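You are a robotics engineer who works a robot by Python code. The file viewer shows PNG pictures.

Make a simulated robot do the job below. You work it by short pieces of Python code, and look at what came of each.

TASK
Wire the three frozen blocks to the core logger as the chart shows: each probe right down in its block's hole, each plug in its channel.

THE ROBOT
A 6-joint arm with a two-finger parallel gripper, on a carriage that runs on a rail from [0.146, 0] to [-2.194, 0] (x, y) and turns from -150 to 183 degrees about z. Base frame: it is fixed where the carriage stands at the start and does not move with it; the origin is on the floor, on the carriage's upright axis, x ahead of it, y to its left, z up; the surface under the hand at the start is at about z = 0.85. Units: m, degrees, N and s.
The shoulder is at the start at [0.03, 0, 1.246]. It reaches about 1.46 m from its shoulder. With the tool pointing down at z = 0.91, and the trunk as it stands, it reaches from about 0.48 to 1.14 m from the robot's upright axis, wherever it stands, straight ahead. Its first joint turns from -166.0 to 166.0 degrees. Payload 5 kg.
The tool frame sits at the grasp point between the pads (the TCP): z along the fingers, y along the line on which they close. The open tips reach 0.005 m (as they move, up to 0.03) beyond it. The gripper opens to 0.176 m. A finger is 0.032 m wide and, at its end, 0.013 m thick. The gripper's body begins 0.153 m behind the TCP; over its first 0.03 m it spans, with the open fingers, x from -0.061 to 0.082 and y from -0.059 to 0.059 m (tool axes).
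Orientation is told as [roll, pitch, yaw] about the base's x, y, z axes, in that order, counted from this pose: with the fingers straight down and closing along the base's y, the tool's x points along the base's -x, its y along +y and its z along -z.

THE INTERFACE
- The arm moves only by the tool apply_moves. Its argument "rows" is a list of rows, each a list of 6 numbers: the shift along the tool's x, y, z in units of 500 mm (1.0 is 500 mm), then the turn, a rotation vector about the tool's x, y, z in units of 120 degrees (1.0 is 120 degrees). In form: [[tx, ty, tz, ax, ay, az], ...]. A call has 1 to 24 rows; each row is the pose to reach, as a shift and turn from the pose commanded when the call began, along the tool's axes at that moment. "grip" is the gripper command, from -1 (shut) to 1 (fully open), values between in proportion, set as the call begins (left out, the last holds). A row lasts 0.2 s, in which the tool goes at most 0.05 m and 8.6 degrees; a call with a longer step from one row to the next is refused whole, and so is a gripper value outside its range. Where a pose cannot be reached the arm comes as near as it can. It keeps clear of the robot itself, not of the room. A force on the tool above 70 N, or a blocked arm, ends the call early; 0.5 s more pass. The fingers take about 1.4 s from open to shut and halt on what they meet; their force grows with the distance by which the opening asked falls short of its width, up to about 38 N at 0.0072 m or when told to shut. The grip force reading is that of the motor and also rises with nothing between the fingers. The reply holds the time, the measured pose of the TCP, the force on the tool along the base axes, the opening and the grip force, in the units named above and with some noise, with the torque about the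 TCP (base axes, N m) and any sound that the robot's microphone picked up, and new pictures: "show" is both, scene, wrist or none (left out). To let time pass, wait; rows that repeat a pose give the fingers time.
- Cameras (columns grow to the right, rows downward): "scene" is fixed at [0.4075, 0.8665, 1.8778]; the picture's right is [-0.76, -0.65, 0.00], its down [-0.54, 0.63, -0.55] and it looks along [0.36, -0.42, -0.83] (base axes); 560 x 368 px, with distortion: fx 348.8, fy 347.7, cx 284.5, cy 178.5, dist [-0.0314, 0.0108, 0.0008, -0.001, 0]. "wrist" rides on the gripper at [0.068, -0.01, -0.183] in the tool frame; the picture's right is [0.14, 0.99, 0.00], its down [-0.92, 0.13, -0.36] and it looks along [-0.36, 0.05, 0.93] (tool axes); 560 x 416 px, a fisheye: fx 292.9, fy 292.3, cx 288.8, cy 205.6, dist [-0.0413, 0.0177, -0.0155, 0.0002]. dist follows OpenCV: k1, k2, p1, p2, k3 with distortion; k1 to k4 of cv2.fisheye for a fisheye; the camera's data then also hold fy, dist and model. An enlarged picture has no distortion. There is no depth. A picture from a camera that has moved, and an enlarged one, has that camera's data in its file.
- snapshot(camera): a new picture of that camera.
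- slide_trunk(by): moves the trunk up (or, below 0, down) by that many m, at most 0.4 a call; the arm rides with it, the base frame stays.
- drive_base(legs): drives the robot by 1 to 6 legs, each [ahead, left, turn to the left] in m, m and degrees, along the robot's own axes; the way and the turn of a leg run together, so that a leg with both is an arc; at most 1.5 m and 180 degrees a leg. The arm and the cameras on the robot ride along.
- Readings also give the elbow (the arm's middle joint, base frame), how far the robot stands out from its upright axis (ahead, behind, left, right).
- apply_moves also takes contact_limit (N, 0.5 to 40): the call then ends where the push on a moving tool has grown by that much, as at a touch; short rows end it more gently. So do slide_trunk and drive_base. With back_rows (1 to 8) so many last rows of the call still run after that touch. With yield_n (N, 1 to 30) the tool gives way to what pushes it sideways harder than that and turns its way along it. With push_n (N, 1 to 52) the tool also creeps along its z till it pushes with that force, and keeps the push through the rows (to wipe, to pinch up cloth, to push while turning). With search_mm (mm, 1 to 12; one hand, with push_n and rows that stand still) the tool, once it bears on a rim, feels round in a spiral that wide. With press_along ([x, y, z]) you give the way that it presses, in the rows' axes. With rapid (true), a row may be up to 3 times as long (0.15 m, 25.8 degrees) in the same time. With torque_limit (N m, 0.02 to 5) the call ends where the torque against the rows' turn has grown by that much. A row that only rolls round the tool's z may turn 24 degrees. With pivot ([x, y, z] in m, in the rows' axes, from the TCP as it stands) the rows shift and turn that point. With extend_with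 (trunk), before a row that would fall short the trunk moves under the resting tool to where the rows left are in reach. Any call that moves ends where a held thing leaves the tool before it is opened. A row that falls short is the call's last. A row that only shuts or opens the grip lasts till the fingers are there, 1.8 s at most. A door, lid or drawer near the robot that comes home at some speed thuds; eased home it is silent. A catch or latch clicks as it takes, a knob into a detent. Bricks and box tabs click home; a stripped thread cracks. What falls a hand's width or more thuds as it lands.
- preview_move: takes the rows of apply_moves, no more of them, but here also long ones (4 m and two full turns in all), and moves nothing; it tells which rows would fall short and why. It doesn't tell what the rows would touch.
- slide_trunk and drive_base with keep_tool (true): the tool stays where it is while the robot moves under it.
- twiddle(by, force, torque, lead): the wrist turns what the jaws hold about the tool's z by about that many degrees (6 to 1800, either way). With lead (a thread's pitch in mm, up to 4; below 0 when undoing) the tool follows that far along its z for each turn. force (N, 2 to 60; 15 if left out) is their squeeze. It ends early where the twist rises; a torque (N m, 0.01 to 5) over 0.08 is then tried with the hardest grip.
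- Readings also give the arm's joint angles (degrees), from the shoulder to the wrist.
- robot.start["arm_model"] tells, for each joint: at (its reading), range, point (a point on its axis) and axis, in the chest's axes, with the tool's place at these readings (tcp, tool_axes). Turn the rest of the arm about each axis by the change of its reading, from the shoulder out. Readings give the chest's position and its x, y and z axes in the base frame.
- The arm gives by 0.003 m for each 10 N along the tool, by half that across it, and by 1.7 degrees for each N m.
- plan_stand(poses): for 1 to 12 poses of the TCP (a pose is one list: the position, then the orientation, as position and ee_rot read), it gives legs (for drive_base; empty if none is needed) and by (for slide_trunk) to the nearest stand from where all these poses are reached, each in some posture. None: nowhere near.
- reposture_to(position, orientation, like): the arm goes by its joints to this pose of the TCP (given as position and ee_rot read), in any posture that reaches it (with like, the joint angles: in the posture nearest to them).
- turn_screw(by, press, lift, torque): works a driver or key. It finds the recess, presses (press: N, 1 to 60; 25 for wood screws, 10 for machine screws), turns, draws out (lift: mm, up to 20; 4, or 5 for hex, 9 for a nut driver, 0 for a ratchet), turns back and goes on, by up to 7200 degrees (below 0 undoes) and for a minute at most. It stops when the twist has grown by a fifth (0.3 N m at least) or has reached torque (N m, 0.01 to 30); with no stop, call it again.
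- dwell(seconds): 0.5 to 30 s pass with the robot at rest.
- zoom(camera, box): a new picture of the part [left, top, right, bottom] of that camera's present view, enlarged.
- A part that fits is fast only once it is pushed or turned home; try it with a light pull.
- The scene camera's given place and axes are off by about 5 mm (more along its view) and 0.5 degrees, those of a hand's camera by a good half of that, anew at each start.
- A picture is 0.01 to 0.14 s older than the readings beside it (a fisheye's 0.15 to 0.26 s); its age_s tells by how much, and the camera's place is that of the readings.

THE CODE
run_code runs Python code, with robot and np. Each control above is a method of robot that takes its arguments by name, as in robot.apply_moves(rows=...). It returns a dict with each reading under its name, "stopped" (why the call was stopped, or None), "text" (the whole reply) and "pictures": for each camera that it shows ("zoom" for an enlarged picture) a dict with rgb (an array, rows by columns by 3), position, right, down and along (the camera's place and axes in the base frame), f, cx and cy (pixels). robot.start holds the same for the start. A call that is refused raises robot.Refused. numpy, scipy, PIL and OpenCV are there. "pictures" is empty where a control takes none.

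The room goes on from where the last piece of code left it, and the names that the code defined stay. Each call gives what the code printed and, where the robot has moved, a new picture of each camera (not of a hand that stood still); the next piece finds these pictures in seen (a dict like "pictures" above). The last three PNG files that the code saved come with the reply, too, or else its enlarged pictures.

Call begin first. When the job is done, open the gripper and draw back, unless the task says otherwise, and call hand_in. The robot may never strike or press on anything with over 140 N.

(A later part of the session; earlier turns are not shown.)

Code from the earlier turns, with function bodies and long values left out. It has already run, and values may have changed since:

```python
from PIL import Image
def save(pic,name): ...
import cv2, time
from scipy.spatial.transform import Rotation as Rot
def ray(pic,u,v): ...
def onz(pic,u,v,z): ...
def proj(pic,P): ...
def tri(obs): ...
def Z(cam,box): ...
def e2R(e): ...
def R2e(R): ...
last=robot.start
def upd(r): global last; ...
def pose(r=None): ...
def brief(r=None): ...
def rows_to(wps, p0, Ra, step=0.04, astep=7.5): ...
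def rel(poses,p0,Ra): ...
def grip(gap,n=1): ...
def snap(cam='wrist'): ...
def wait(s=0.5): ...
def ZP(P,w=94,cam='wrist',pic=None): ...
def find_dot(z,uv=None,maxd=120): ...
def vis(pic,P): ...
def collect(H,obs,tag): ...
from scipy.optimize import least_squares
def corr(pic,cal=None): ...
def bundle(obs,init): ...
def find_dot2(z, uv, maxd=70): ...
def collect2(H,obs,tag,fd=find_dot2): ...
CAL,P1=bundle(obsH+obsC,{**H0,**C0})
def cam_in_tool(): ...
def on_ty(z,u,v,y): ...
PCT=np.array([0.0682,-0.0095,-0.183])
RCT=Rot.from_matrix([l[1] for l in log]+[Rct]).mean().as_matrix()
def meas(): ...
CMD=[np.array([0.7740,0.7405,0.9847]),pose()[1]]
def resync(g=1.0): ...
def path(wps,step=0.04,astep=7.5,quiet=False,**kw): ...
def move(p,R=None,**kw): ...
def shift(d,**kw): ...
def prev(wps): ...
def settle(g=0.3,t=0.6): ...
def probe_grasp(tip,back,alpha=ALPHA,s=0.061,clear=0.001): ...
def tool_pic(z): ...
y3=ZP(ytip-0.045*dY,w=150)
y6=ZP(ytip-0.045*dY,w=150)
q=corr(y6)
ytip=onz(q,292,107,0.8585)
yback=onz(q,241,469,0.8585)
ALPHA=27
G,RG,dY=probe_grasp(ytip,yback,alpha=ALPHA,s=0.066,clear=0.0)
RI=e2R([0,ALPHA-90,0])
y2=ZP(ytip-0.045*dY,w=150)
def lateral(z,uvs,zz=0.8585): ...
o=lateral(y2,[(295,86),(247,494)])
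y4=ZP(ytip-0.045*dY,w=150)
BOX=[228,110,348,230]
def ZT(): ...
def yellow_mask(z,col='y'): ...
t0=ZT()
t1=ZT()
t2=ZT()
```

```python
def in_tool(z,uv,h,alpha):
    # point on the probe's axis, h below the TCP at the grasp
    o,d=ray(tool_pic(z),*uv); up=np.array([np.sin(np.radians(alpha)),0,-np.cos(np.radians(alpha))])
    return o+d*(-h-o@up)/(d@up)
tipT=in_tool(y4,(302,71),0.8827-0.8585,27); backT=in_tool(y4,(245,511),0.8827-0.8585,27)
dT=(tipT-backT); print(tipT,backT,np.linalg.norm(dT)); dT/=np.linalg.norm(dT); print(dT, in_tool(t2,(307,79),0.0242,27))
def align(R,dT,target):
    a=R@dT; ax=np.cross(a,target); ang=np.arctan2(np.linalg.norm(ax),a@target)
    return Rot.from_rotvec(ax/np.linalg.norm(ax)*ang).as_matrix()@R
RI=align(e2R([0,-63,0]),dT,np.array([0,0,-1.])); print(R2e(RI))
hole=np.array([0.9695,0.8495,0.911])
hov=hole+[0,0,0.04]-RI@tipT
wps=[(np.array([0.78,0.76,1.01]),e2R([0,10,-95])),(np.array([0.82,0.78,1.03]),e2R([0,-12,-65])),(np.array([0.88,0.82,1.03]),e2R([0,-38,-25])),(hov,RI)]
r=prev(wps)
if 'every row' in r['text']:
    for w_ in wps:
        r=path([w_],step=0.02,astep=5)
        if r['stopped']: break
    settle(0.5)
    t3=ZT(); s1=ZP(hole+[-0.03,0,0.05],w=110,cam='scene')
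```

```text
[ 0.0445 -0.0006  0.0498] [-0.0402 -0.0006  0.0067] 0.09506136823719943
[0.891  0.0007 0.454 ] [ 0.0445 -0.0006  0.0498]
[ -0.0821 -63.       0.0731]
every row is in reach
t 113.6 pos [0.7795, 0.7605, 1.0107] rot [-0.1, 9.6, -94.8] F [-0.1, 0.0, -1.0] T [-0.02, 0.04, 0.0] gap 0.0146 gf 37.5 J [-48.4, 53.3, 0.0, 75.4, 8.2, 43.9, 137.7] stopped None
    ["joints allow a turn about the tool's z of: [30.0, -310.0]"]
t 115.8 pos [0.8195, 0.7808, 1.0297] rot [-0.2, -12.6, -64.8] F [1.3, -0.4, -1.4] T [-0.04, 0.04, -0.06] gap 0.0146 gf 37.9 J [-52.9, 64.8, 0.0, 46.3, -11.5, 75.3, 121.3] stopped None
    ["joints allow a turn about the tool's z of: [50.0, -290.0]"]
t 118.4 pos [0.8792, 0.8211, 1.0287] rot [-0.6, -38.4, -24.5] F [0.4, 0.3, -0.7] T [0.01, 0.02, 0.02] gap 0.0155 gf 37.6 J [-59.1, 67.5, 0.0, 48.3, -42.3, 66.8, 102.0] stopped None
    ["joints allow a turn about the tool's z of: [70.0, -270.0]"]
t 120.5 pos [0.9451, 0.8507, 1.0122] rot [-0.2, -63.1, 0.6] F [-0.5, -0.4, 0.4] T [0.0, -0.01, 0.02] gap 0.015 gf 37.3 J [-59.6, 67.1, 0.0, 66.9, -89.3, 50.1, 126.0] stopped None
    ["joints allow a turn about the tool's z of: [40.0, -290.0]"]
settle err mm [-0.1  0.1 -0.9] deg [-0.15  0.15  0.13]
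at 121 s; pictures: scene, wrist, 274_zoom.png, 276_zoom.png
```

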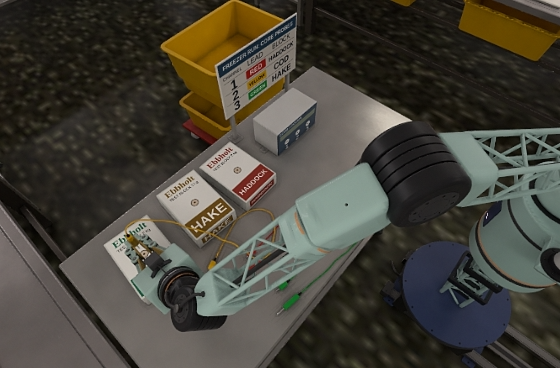

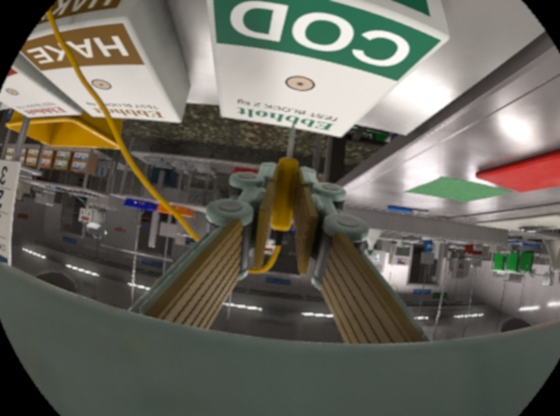

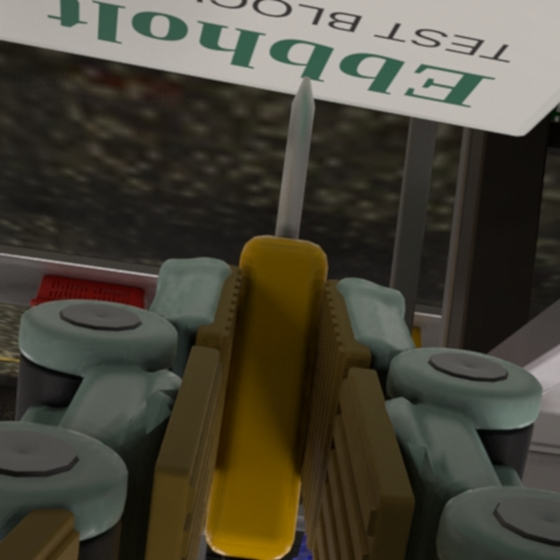

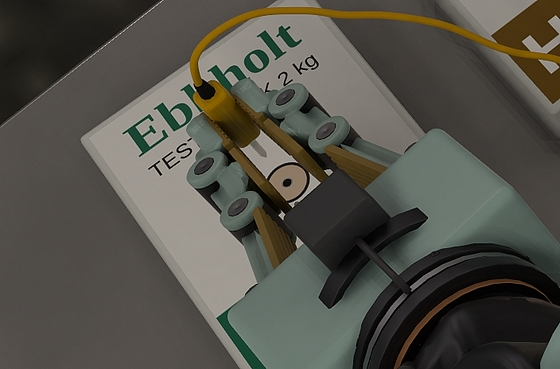

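```python
move(hole+[0,0,0.006]-RI@tipT,RI,step=0.01); settle(0.3)
t3=Z('wrist',[246,70,340,164]); s1=ZP(hole+[0,0,0.003],w=50,cam='scene')
print(proj(corr(t3),hole),proj(tool_pic(t3),tipT),proj(tool_pic(t3),tipT+0.006*dT))
```

```text
t 122.2 pos [0.9462, 0.8498, 0.9792] rot [-0.8, -63.6, 0.5] F [-0.4, 0.2, -1.7] T [-0.02, -0.06, -0.01] gap 0.015 gf 38.2 J [-59.7, 69.5, 0.0, 66.1, -90.8, 50.7, 128.3] stopped None
    ["joints allow a turn about the tool's z of: [40.0, -300.0]"]
settle err mm [-0.5 -0.6  0. ] deg [-0.18 -0.38  0.01]
[300.211  303.2112] [283.1783 342.6839] [288.2029 303.8977]
at 123 s; pictures: scene, wrist, 282_zoom.png, 284_zoom.png
```

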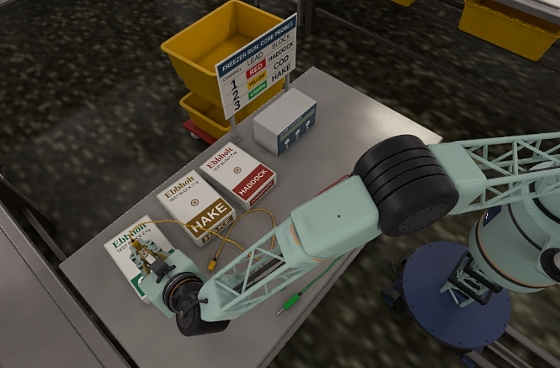

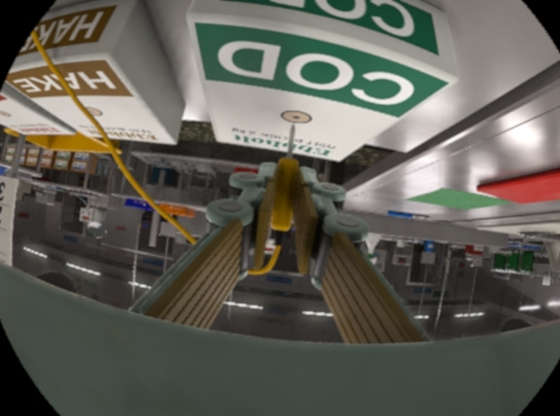

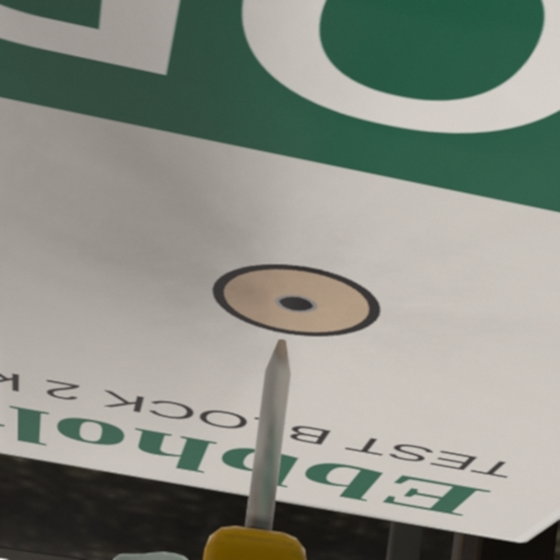

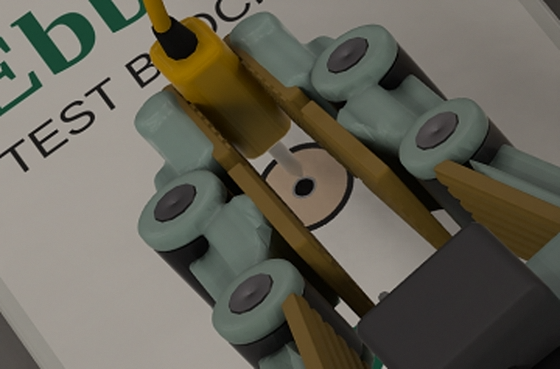

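```python
def reloff(P,obs):
    # obs: (pic, tip uv, hole uv); returns tip-hole
    def res(D):
        return np.concatenate([((proj(z,P+D)-proj(z,P))-(np.array(t,float)-np.array(h,float)))/z['f']*np.linalg.norm(P-z['position'])*1e3*w for z,t,h,w in obs])
    s=least_squares(res,np.zeros(3),x_scale=1e-3); print('tip-hole mm',s.x*1e3,'res',s.fun); return s.x
Image.fromarray(s1['rgb'][130:230,250:350]).resize((600,600),Image.BICUBIC).save('a.png')
D=reloff(hole,[(corr(t3),(282,339),(296,303),2),(s1,(302,177),(304,187),1)])
shift([-D[0],-D[1],-(D[2]-0.002)],step=0.002); wait(0.6)
t3=Z('wrist',[246,70,340,164]); s1=ZP(hole+[0,0,0.003],w=50,cam='scene')
Image.fromarray(np.hstack([cv2.resize(t3['rgb'][250:430,200:380],(540,540),interpolation=cv2.INTER_CUBIC),cv2.resize(s1['rgb'][140:230,260:350],(540,540),interpolation=cv2.INTER_CUBIC)])).save('b.png')
```

```text
tip-hole mm [-0.8641 -1.3508  6.1103] res [ 0.079   0.0058  0.0905 -0.1051]
t 123.8 pos [0.9456, 0.8524, 0.9753] rot [-0.6, -63.5, 0.7] F [0.8, -0.6, 0.2] T [0.06, -0.05, -0.03] gap 0.015 gf 37.8 J [-59.7, 70.0, 0.0, 65.4, -90.6, 50.6, 127.9] stopped None
    ["joints allow a turn about the tool's z of: [40.0, -300.0]"]
at 124 s; pictures: scene, wrist, a.png, b.png
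```

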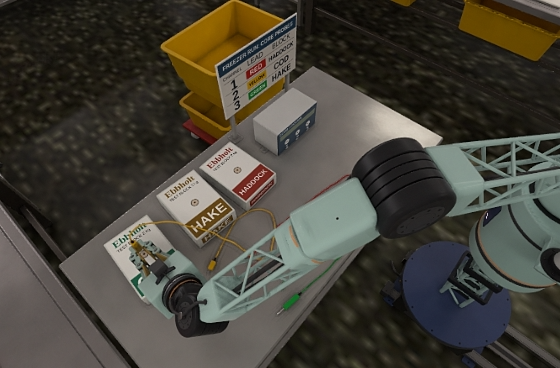

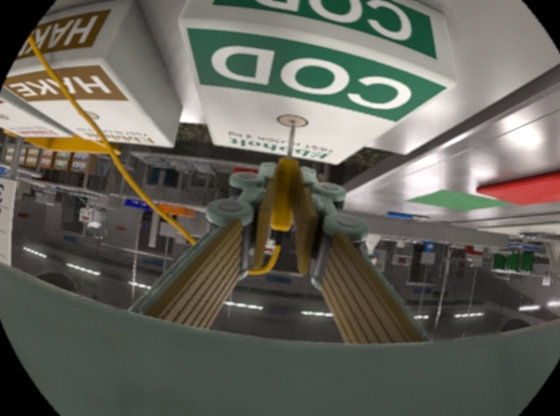

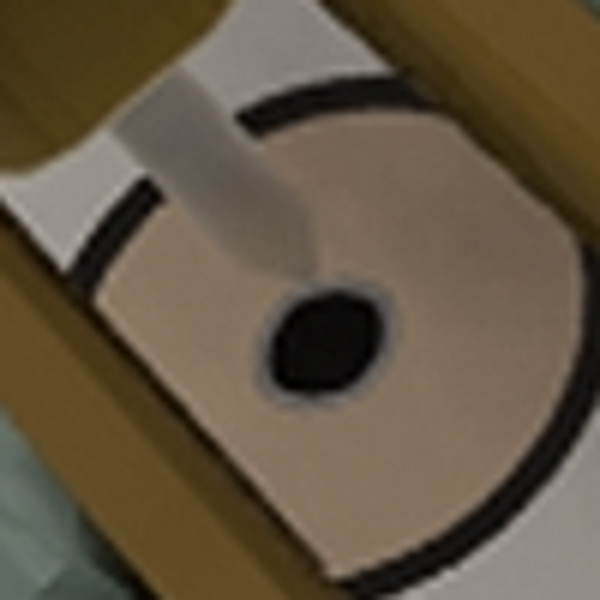

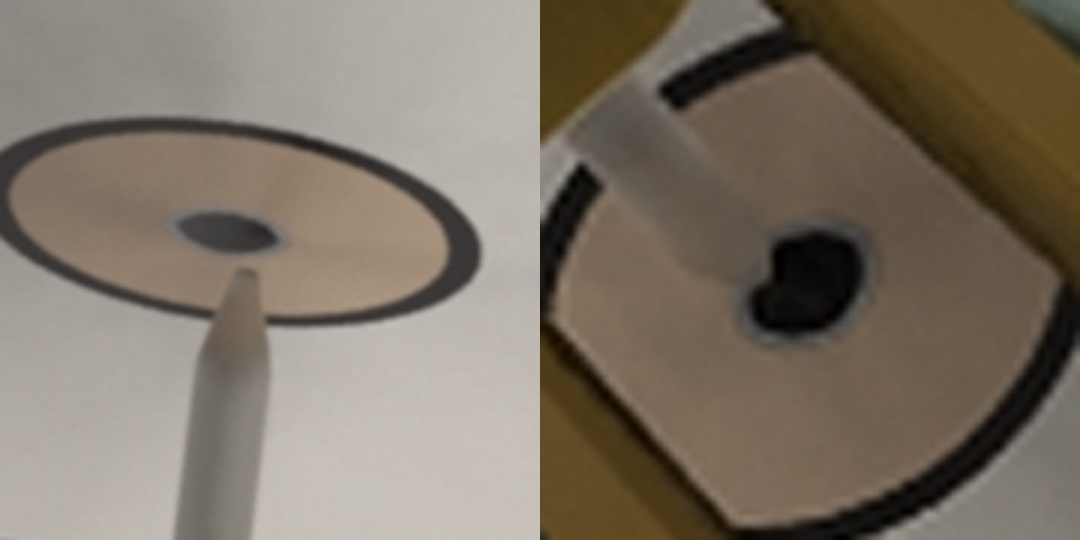

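```python
D=reloff(hole,[(corr(t3),(246/3,270/3),(229/3,232/3),2),(s1,(772/6,281/6),(807/6,282/6),1)])
shift([-D[0]*0.8,-D[1]*0.8,0],step=0.002,quiet=True); wait(0.6)
t3=Z('wrist',[246,70,340,164])
z0=CMD[0][2]-D[2]; print('TCP z with tip at the rim',z0)
for i in range(3):
    r=shift([0,0,-0.004],step=0.001,contact_limit=5)
    if r['stopped']: break
wait(0.5); brief()
t4=Z('wrist',[246,70,340,164])
Image.fromarray(np.hstack([t3['rgb'],t4['rgb']])).save('a.png')
```

```text
tip-hole mm [0.22   1.0607 1.6775] res [-0.0414 -0.0033 -0.0471  0.0544]
TCP z with tip at the rim 0.9734568708099397
t 126.9 pos [0.9448, 0.8515, 0.971] rot [-0.7, -63.5, 0.8] F [0.3, -0.6, -0.9] T [0.03, -0.05, 0.02] gap 0.015 gf 38.1 J [-59.7, 70.1, 0.0, 65.7, -90.9, 50.6, 128.4] stopped None
    ["joints allow a turn about the tool's z of: [40.0, -300.0]"]
t 128.3 pos [0.9439, 0.8514, 0.967] rot [-0.7, -63.5, 0.8] F [-0.1, 0.7, -1.2] T [0.01, 0.15, -0.03] gap 0.015 gf 37.6 J [-59.6, 70.4, 0.0, 65.5, -91.0, 50.5, 128.6] stopped None
    ["joints allow a turn about the tool's z of: [40.0, -300.0]"]
t 129.7 pos [0.945, 0.8518, 0.9636] rot [-0.2, -63.4, 0.5] F [-1.1, 0.9, 2.0] T [0.14, 0.07, 0.1] gap 0.015 gf 37.7 J [-59.6, 70.5, 0.0, 65.6, -91.3, 50.4, 129.0] stopped None
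    ["joints allow a turn about the tool's z of: [40.0, -300.0]"]
t 130.2 pos [0.945, 0.8517, 0.9634] rot [-0.1, -63.3, 0.3] F [-1.9, 2.2, 1.9] T [0.14, 0.04, 0.04] gap 0.015 gf 37.9 J [-59.6, 70.5, 0.0, 65.6, -91.3, 50.3, 129.1] stopped None
    ['mean force: [-1.4, 2.33, 1.04]']
at 130 s; pictures: scene, wrist, a.png
```

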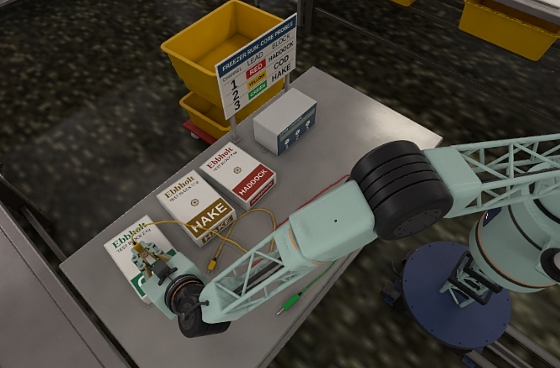

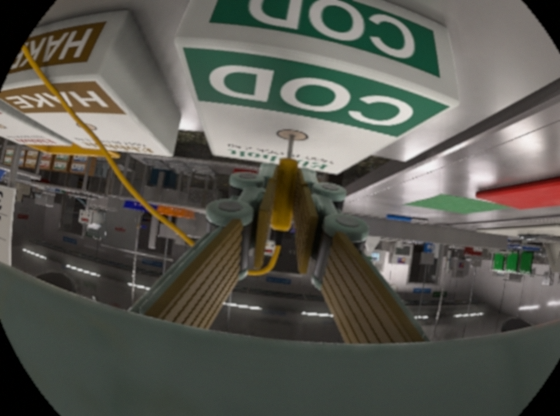

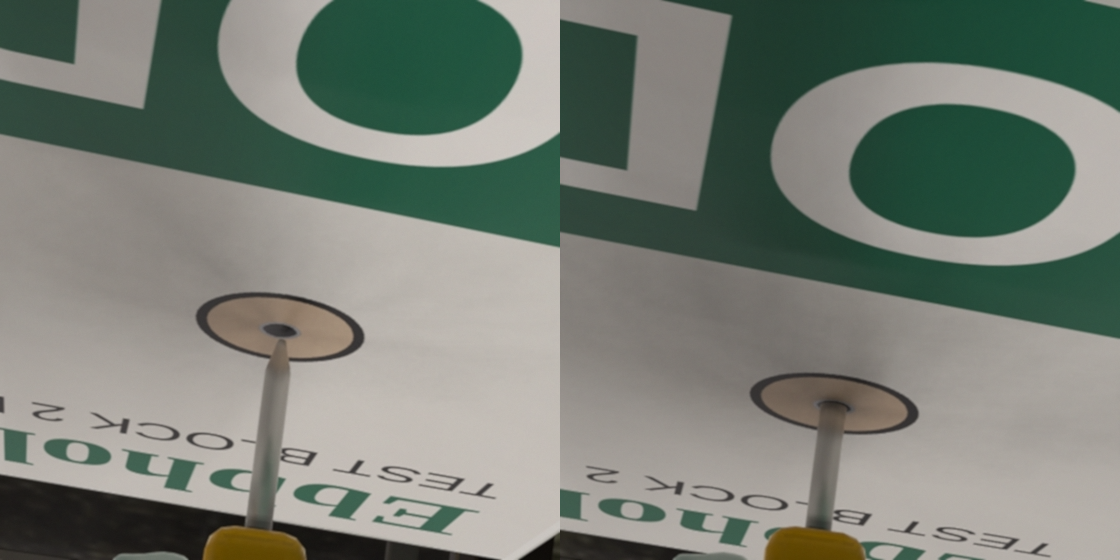

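```python
import re
def mf(t=0.5):
    wait(t); m=re.search(r'mean force: (\[.*?\])',last['text']); return np.array(eval(m.group(1)))
def insert(axis,total,stepl=0.003,fmax=12,F0=np.zeros(3),k=0.00012):
    axis=np.array(axis,float); done=0; F=mf()-F0
    while done<total-1e-6:
        s=min(stepl,total-done); lat=F-axis*(F@axis)
        r=shift(axis*s+np.clip(lat*k,-0.0006,0.0006),step=0.001,quiet=True,contact_limit=15); done+=s
        F=mf()-F0; print(round(done,4),'cmd',CMD[0],'meas',last['position'],'F',F,'T',last['wrist_torque'],'gap',last['finger_gap'],[l for l in r['text'].split('\n') if 'sound' in l or 'click' in l or 'heard' in l])
        if r['stopped'] or -F@axis>fmax or np.linalg.norm(F)>fmax*1.4: break
insert([0,0,-1],0.018,F0=np.array([0,0,-0.3]))
t4=Z('wrist',[246,90,340,184])
```

```text
0.003 cmd [0.9457 0.8507 0.9601] meas [0.9449, 0.8523, 0.963] F [-0.37 -0.02  2.97] T [0.07, -0.12, 0.04] gap 0.015 []
0.006 cmd [0.9457 0.8507 0.9571] meas [0.9445, 0.8515, 0.9582] F [0.34 0.3  2.14] T [0.03, -0.08, -0.01] gap 0.015 []
0.009 cmd [0.9457 0.8507 0.9541] meas [0.9448, 0.851, 0.9563] F [-0.05  0.09  4.36] T [0.01, -0.16, 0.02] gap 0.015 []
0.012 cmd [0.9457 0.8507 0.9511] meas [0.9449, 0.852, 0.9542] F [-1.72  0.03  6.88] T [0.06, -0.19, 0.1] gap 0.015 []
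0.015 cmd [0.9455 0.8507 0.9481] meas [0.9443, 0.8514, 0.9504] F [0.27 0.59 6.2 ] T [0.02, -0.04, -0.06] gap 0.015 []
0.018 cmd [0.9455 0.8508 0.9451] meas [0.9451, 0.8519, 0.9473] F [ 0.89 -0.35  6.91] T [0.01, -0.19, 0.0] gap 0.015 []
at 140 s; pictures: scene, wrist, 314_zoom.png
```

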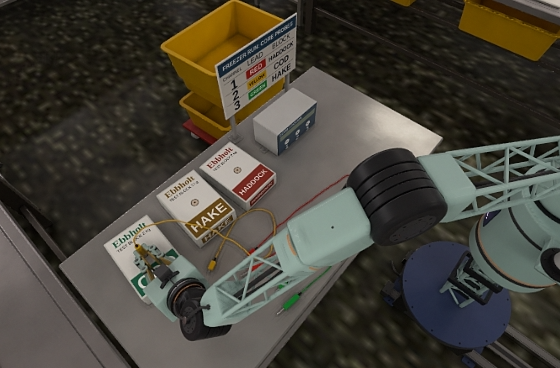

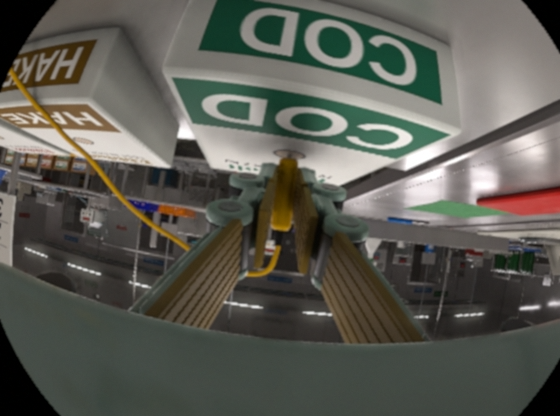

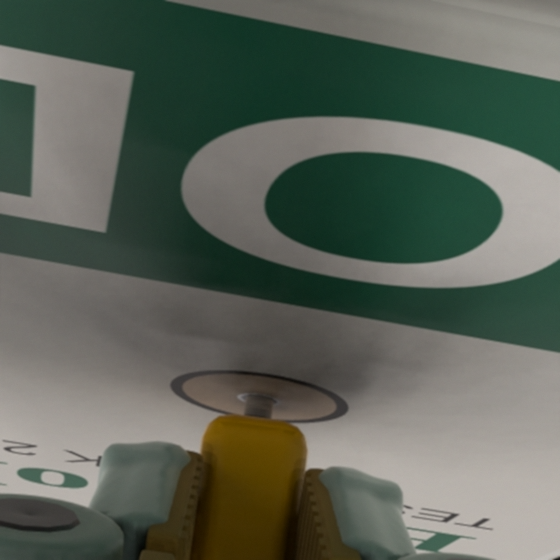

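```python
insert([0,0,-1],0.009,stepl=0.0015,fmax=15,F0=np.array([0,0,-0.3]))
t4=Z('wrist',[246,90,340,184]); s1=ZP(hole+[0,0,0.01],w=60,cam='scene')
```

```text
0.0015 cmd [0.9456 0.8508 0.9436] meas [0.9446, 0.852, 0.9468] F [ 0.41 -0.53  7.05] T [-0.01, -0.21, -0.05] gap 0.015 []
0.003 cmd [0.9457 0.8507 0.9421] meas [0.9452, 0.8515, 0.9449] F [0.69 0.05 7.09] T [0.04, -0.19, 0.02] gap 0.015 ['heard: snap']
0.0045 cmd [0.9458 0.8507 0.9406] meas [0.9445, 0.8503, 0.9435] F [-0.69  1.15  7.61] T [0.1, -0.12, 0.0] gap 0.015 []
0.006 cmd [0.9457 0.8509 0.9391] meas [0.9444, 0.8504, 0.9435] F [ 0.15 -0.47 10.32] T [0.01, -0.19, 0.01] gap 0.015 []
0.0075 cmd [0.9457 0.8508 0.9376] meas [0.9443, 0.8504, 0.9434] F [ 0.04  0.19 14.69] T [0.05, -0.23, 0.01] gap 0.015 []
0.009 cmd [0.9457 0.8508 0.9361] meas [0.9443, 0.8505, 0.9434] F [-2.05 -1.47 16.36] T [-0.01, -0.22, -0.07] gap 0.015 []
at 148 s; pictures: scene, wrist, 329_zoom.png, 331_zoom.png
```

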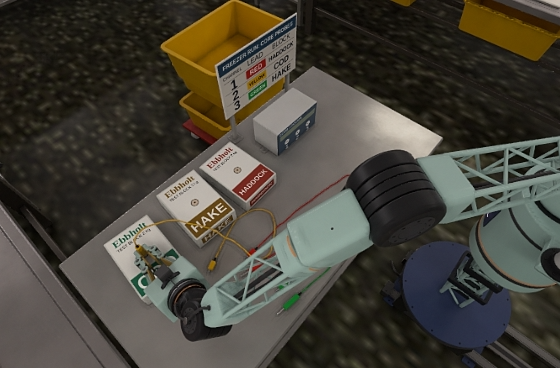

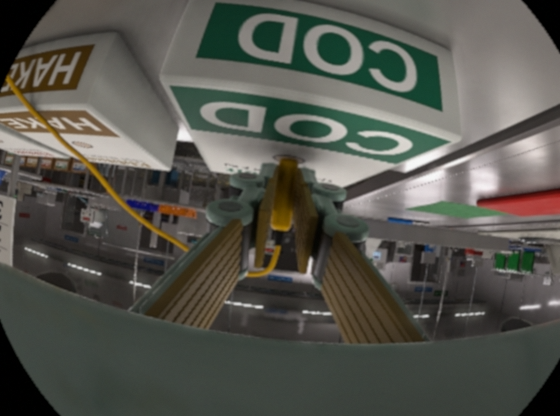

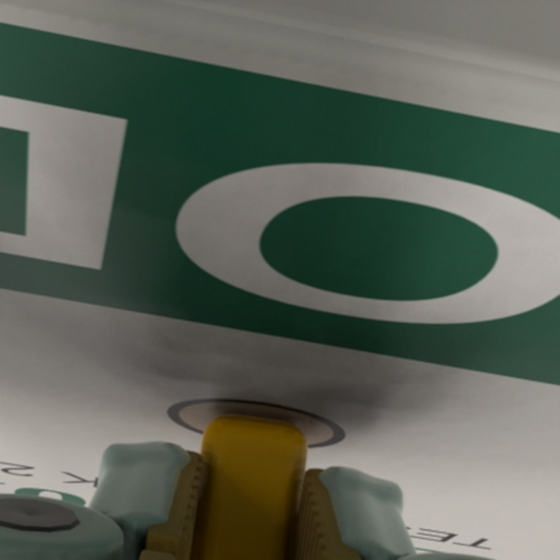

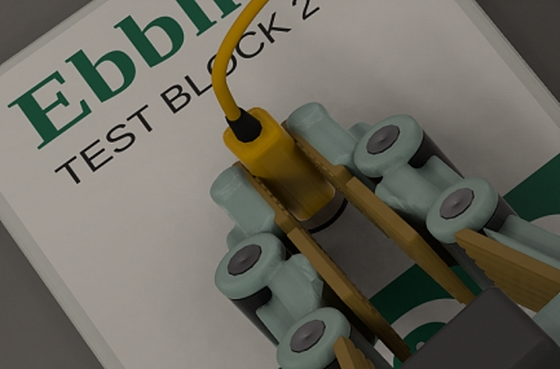

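```python
shift([0,0,0.006],step=0.002,quiet=True); print(mf())
grip(0.036); wait(0.5); brief()
shift(-0.05*CMD[1][:,2],step=0.01); settle(0.7)
t4=Z('wrist',[226,70,366,210])
shift(-0.04*CMD[1][:,2]+[0,0,0.06],step=0.02)
```

```text
[0.19 0.28 4.08]
t 151.8 pos [0.9446, 0.8504, 0.9436] rot [-0.5, -63.5, 0.3] F [0.1, -0.3, -0.9] T [0.0, -0.02, -0.02] gap 0.0355 gf 0.1 J [-59.7, 72.1, 0.0, 64.7, -91.7, 50.7, 129.9] stopped None
    ['mean force: [0.06, 0.08, -0.07]']
t 153.3 pos [0.8999, 0.8511, 0.964] rot [-1.0, -63.2, 1.1] F [-0.1, -0.2, -0.5] T [-0.02, 0.0, 0.01] gap 0.0355 gf 0.0 J [-61.9, 68.8, 0.0, 70.1, -91.3, 52.0, 132.0] stopped None
    ["joints allow a turn about the tool's z of: [40.0, -300.0]"]
settle err mm [-0.4 -0.6  0. ] deg [-0.44  0.11 -0.11]
t 155.3 pos [0.8651, 0.8513, 1.0455] rot [-0.9, -63.1, 1.1] F [0.1, -0.1, -0.9] T [0.0, 0.04, -0.01] gap 0.0355 gf 0.0 J [-63.9, 62.3, 0.0, 74.6, -88.3, 53.2, 129.5] stopped None
    ["joints allow a turn about the tool's z of: [40.0, -300.0]"]
at 155 s; pictures: scene, wrist, 341_zoom.png
```

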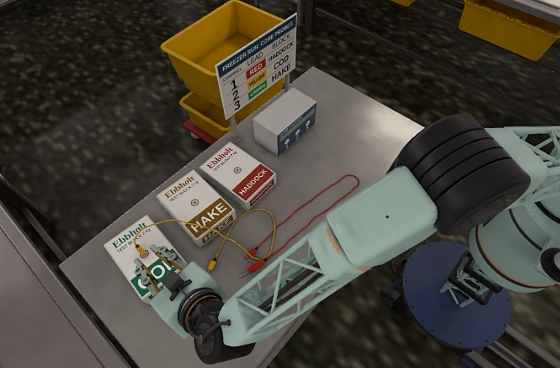

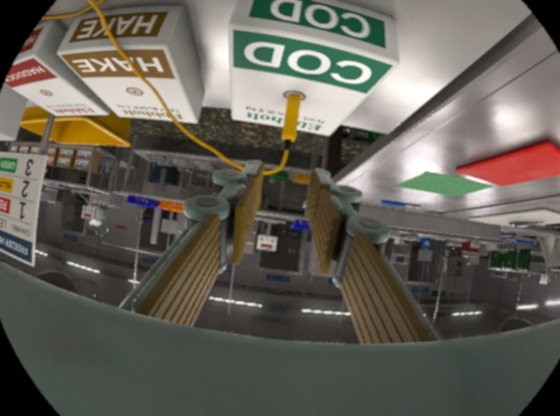

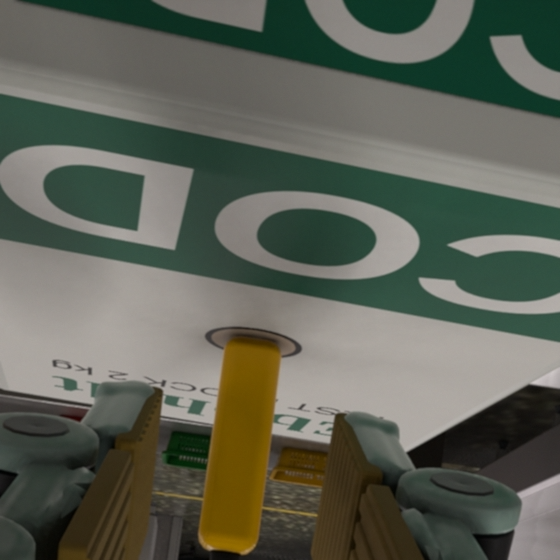

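```python
wps=[(np.array([0.82,0.80,1.09]),e2R([0,-30,-30])),(np.array([0.78,0.70,1.03]),e2R([0,0,-90]))]
r=prev(wps); path(wps); settle(0.6)
v1=Z('wrist',[130,60,430,360]); s1=Z('scene',[170,170,330,300])
```

```text
every row is in reach
t 158.8 pos [0.7804, 0.7013, 1.03] rot [0.2, 0.2, -89.7] F [0.1, -0.4, -0.3] T [-0.01, 0.02, 0.01] gap 0.0355 gf 0.1 J [-48.1, 52.0, 0.0, 75.0, -0.2, 52.8, 137.9] stopped None
    ["joints allow a turn about the tool's z of: [30.0, -310.0]"]
settle err mm [0.3 0.9 0.3] deg [ 0.18 -0.18  0.3 ]
at 159 s; pictures: scene, wrist, 349_zoom.png, 350_zoom.png
```

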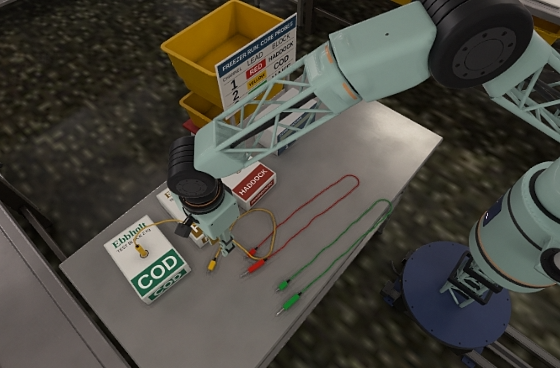

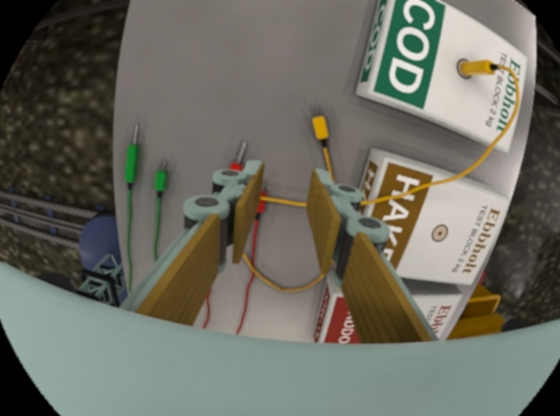

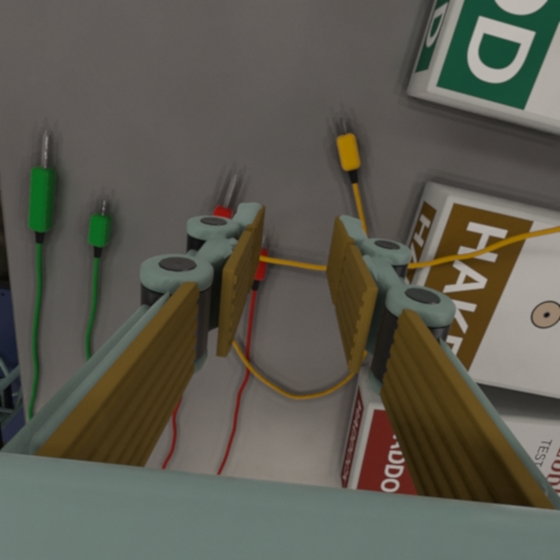

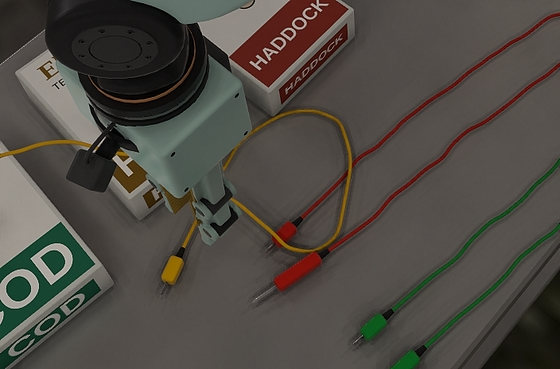

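```python
def kn(ob):
    def res(x):
        out=[]
        for z,gap,l,r_,dz in ob:
            for sg,uv in((-1,l),(1,r_)):
                out+=list(proj(tool_pic(z),[x[0],-0.0006+sg*(gap/2+x[1]),x[2]+dz])-uv)
        return out
    s=least_squares(res,[0.02,0.015,0.0],x_scale=1e-3); print(s.x,s.fun)
kn([(y3,0.0344,(78,230),(494,287),0.0015),(y4,0.0146,(135,262),(431,301),0),(y2,0.0247,(98,240),(459,289),0.0008)])
yp=ZP([0.815,0.735,0.858],w=94)
```

```text
[ 0.0154  0.0185 -0.013 ] [ 1.5411 -0.5068 -0.6701 -0.2548 -1.3657 -1.0657  2.9203  1.4386  1.8252  0.1585 -0.6513  0.7399]
at 159 s; pictures: 353_zoom.png
```

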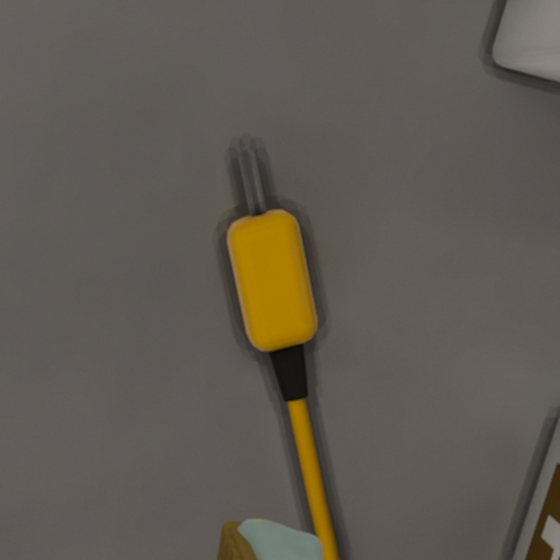

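```python
q=corr(yp)
ptip=onz(q,247,147,0.8585); pback=onz(q,296,399,0.8585); print(ptip,pback,np.linalg.norm(ptip-pback), onz(q,258,212,0.8585))
def plug_grasp(tip,back,s=0.036):
    d=np.array(tip,float)-np.array(back,float); d[2]=0; d/=np.linalg.norm(d)
    hd=np.degrees(np.arctan2(d[1],d[0])); G=np.array(tip)-s*d; G[2]=0.8775
    return G,e2R([0,0,hd]),d,hd
G,RG,dP,hd=plug_grasp(ptip,pback); print(G,hd)
wps=[(np.array([0.78,0.72,1.06]),e2R([0,0,0])),(G+[-0.02,0,0.15],RG),(G+[0,0,0.06],RG)]
r=prev(wps); grip(0.027); path(wps); settle(0.6)
yp2=ZP(G+[0,0,-0.02],w=130); s1=ZP(G+[0.04,-0.04,0.05],w=130,cam='scene')
```

```text
[0.8068 0.7617 0.8585] [0.827  0.7121 0.8585] 0.053582259415715594 [0.8114 0.7494 0.8585]
[0.8204 0.7284 0.8775] 112.17739116012264
would fall short: row 2, 3 (row 2: joint 6 at its end (1 is at the shoulder); short by 0.019 m and 124.0 degrees; another posture of the arm reaches the last pose; with extend_with the robot looks for a place from which the rows are in reach)
t 167.1 pos [0.8177, 0.7291, 0.9377] rot [0.1, 0.2, 112.2] F [-0.6, -0.8, 0.8] T [0.05, -0.04, 0.0] gap 0.0266 gf 0.0 J [-47.5, 61.1, 0.0, 66.4, -0.1, 52.6, -64.6] stopped None
    ["joints allow a turn about the tool's z of: [230.0, -100.0]"]
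settle err mm [-1.6  0.3  0.1] deg [-0.16 -0.36 -0.14]
at 168 s; pictures: scene, wrist, 362_zoom.png, 364_zoom.png
```

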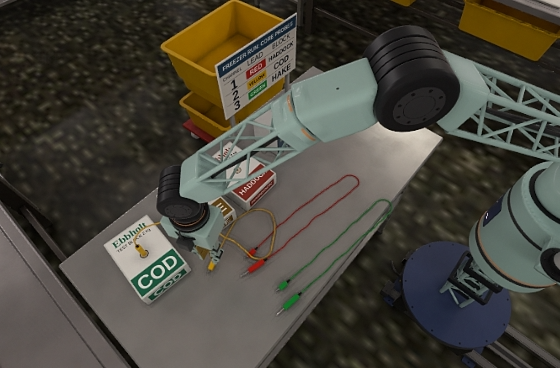

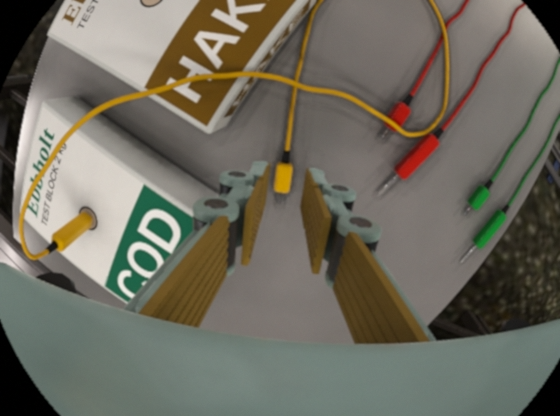

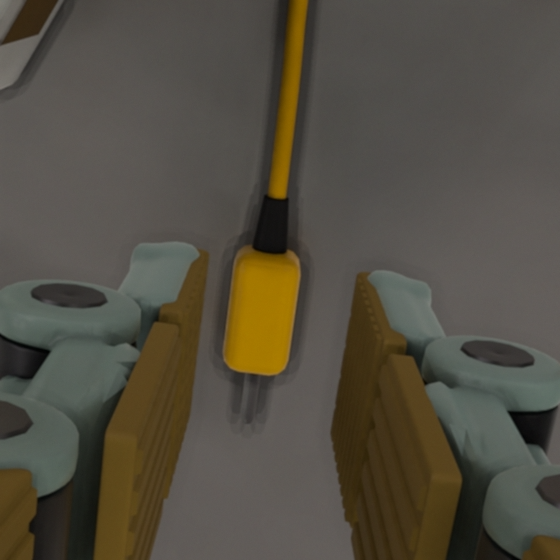

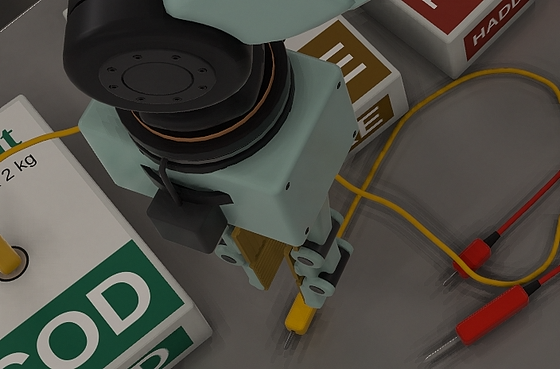

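```python
o=lateral(yp2,[(249,425),(276,198),(256,372)])
def grasp_down(dxy,pre=0.010):
    shift(dxy,quiet=True)
    move(np.r_[CMD[0][:2],G[2]+pre],step=0.01,quiet=True); wait(0.5)
def touch_close():
    r=shift([0,0,-0.016],step=0.0015,contact_limit=4,quiet=True); wait(0.5); zt=meas()[0][2]
    upd(robot.apply_moves(rows=[[0]*6]*2,grip=-1)); wait(0.6); brief()
    return (zt+meas()[0][2])/2
grasp_down(CMD[1][:,1]*(o[:2,1].mean()+0.0006)+CMD[1][:,0]*(o[0,0]+0.036))
yp3=Z('wrist',[232,150,336,254])
```

```text
[array([-0.0363, -0.0008,  0.0786]), array([ 0.0169, -0.0021,  0.0788]), array([-0.0231, -0.001 ,  0.0786])]
at 170 s; pictures: scene, wrist, 369_zoom.png
```

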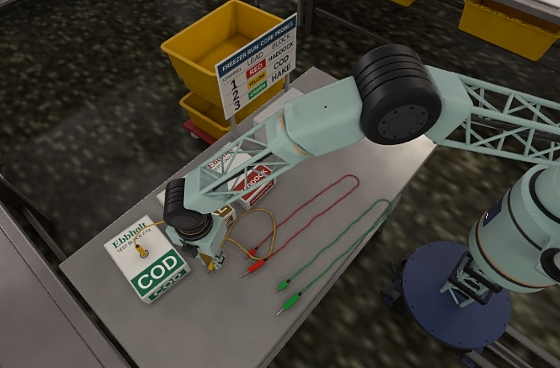

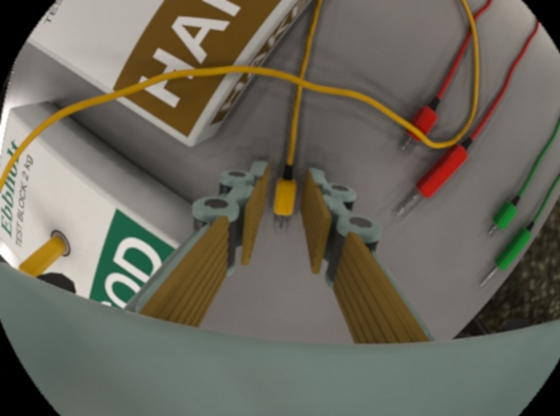

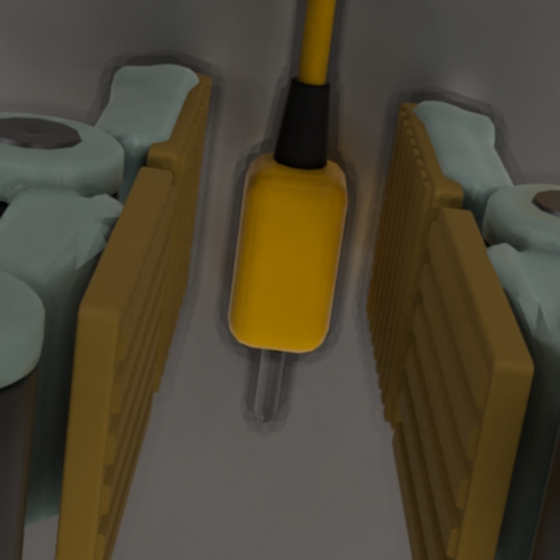

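```python
o=lateral(yp3,[(265,419),(313,82)])
zg=touch_close(); print(zg)
PB=[232,150,336,254]
g0=Z('wrist',PB)
shift([0,0,0.008],step=0.002); shift([0,0,0.03],step=0.006); wait(0.6)
g1=Z('wrist',PB)
Image.fromarray(np.hstack([g0['rgb'],g1['rgb']])).save('a.png')
```

```text
[array([-0.0362,  0.0005,  0.0284]), array([0.0164, 0.0002, 0.0287])]
t 172.4 pos [0.8204, 0.7285, 0.8788] rot [-0.1, 0.1, 112.1] F [0.9, -0.4, 0.4] T [-0.02, 0.03, 0.04] gap 0.0266 gf 0.1 J [-47.4, 64.5, 0.0, 66.4, -0.2, 49.1, -64.6] stopped stopped in row 8: the force on the tool changed by as much as was asked; the commanded pose now lies on the row's line, as far along as the tool got
    ["joints allow a turn about the tool's z of: [230.0, -100.0]", "stopped in row 8: the force on the tool changed by as much as was asked; the commanded pose now lies on the row's line, as far along as the tool got"]
t 174.5 pos [0.8204, 0.7286, 0.8788] rot [-0.2, 0.1, 112.1] F [0.0, 0.7, -0.3] T [-0.03, -0.01, 0.03] gap 0.0151 gf 37.8 J [-47.4, 64.5, 0.0, 66.4, -0.2, 49.1, -64.6] stopped None
    ['mean force: [-0.11, 0.11, 0.25]']
0.8787277360452976
t 175.9 pos [0.8211, 0.7295, 0.8862] rot [-0.2, 0.1, 112.1] F [0.4, -0.4, 0.0] T [0.03, -0.01, 0.02] gap 0.0151 gf 37.8 J [-47.4, 64.1, 0.0, 66.3, -0.2, 49.5, -64.6] stopped None
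    ["joints allow a turn about the tool's z of: [230.0, -100.0]"]
t 177.3 pos [0.8211, 0.7276, 0.9174] rot [-0.2, 0.1, 112.1] F [-0.6, -1.0, 0.5] T [0.0, -0.02, 0.0] gap 0.0151 gf 37.3 J [-47.4, 62.2, 0.0, 66.7, -0.2, 51.0, -64.7] stopped None
    ["joints allow a turn about the tool's z of: [230.0, -100.0]"]
at 178 s; pictures: scene, wrist, a.png
```

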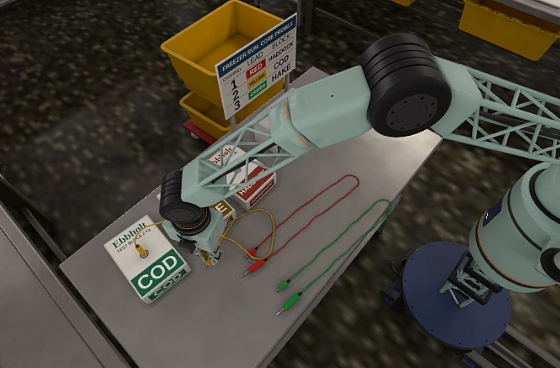

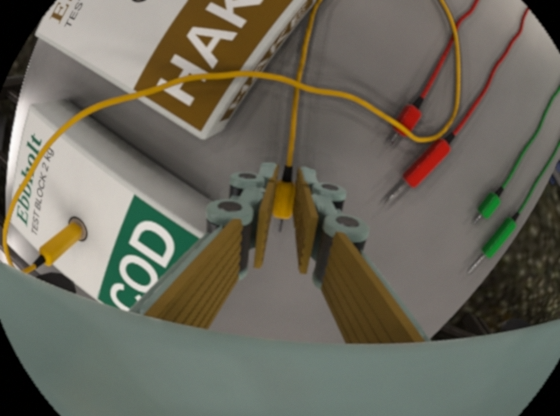

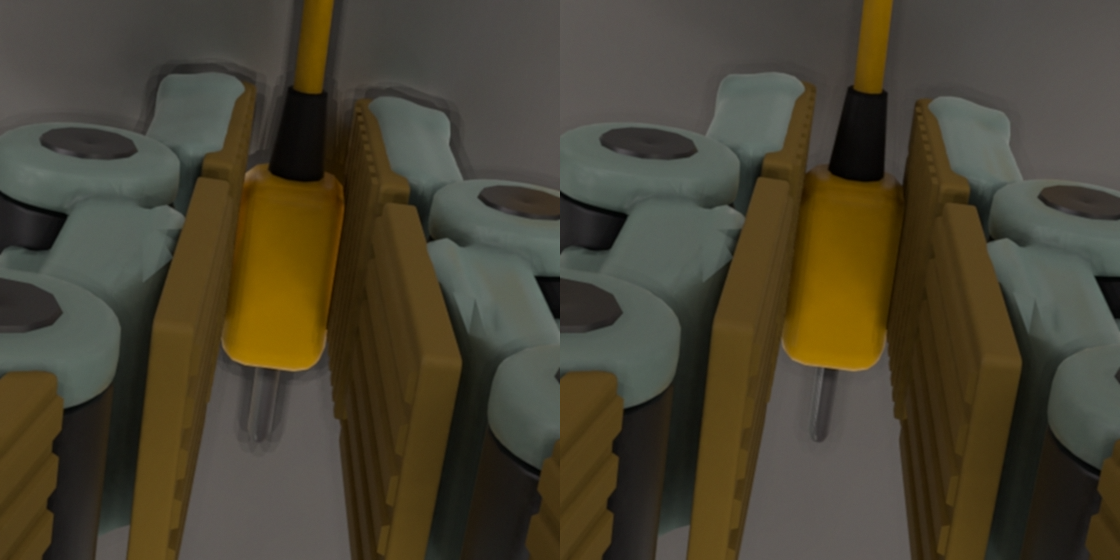

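```python
tipT=onz(tool_pic(g1),259,441,zg-0.8585); backT=onz(tool_pic(g1),308,91,zg-0.8585)
dT=tipT-backT; print(tipT,backT,np.linalg.norm(dT)); dT/=np.linalg.norm(dT); print(dT)
path([(np.array([0.80,0.70,1.04]),e2R([0,0,100])),(np.array([0.76,0.58,1.10]),e2R([0,0,50]))],step=0.015,astep=5)
s1=Z('scene',[110,130,370,300])
path([(np.array([0.76,0.44,1.08]),e2R([0,0,10]))],step=0.015,astep=5); wait(0.5)
s2=Z('scene',[110,130,370,300])
```

```text
[-0.0359 -0.0003  0.0202] [ 0.017  -0.0007  0.0202] 0.05290855147147738
[-1.      0.0087  0.    ]
t 182.2 pos [0.7614, 0.5798, 1.0988] rot [0.2, 0.3, 49.9] F [-0.1, 0.6, -0.2] T [-0.06, -0.04, 0.02] gap 0.0152 gf 37.4 J [-43.4, 41.0, 0.0, 89.9, 0.2, 49.4, -6.7] stopped None
    ["joints allow a turn about the tool's z of: [180.0, -160.0]"]
t 184.8 pos [0.7601, 0.4392, 1.0789] rot [0.1, 0.1, 10.0] F [0.6, -1.5, 0.4] T [0.01, 0.0, -0.01] gap 0.0152 gf 37.8 J [-35.7, 36.1, 0.0, 104.3, 0.2, 39.7, 25.6] stopped None
    ["joints allow a turn about the tool's z of: [140.0, -190.0]"]
at 185 s; pictures: scene, wrist, 385_zoom.png, 388_zoom.png
```

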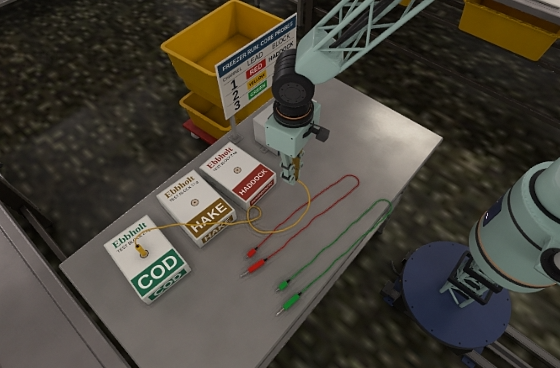

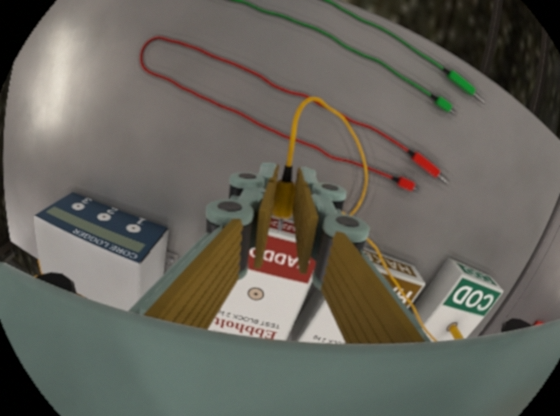

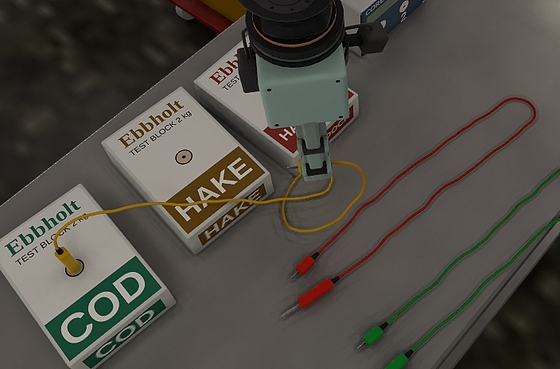

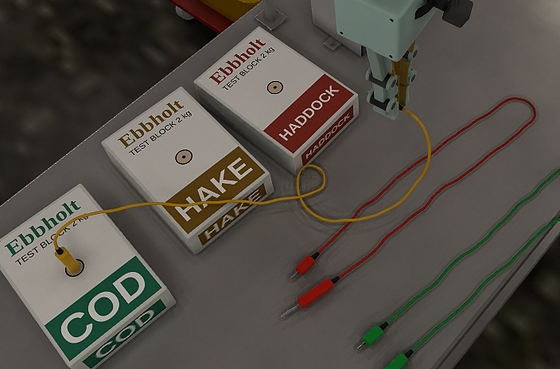

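```python
r=path([(np.array([0.78,0.32,1.05]),e2R([0,0,0]))],step=0.01,astep=5); print(mf())
s1=Z('scene',[110,100,370,300])
r=path([(np.array([0.80,0.24,1.0]),e2R([0,0,0]))],step=0.005,astep=5,contact_limit=4); print(mf())
s2=Z('scene',[110,100,370,300])
```

```text
t 188.3 pos [0.7825, 0.3187, 1.0477] rot [0.3, 0.2, 0.1] F [0.8, 0.0, 0.0] T [0.05, 0.03, 0.0] gap 0.0152 gf 37.8 J [-26.7, 35.5, 0.0, 111.2, 0.4, 33.4, 26.2] stopped None
    ["joints allow a turn about the tool's z of: [140.0, -200.0]"]
[-0.23  0.41 -0.16]
t 193.2 pos [0.8, 0.2408, 0.999] rot [0.0, 0.3, 0.2] F [-0.1, -0.1, 0.2] T [-0.04, 0.08, 0.02] gap 0.0152 gf 38.1 J [-20.2, 38.4, 0.0, 114.1, 0.3, 27.6, 19.8] stopped None
    ["joints allow a turn about the tool's z of: [150.0, -190.0]"]
[ 0.11  0.33 -0.08]
at 194 s; pictures: scene, wrist, 392_zoom.png, 395_zoom.png
```

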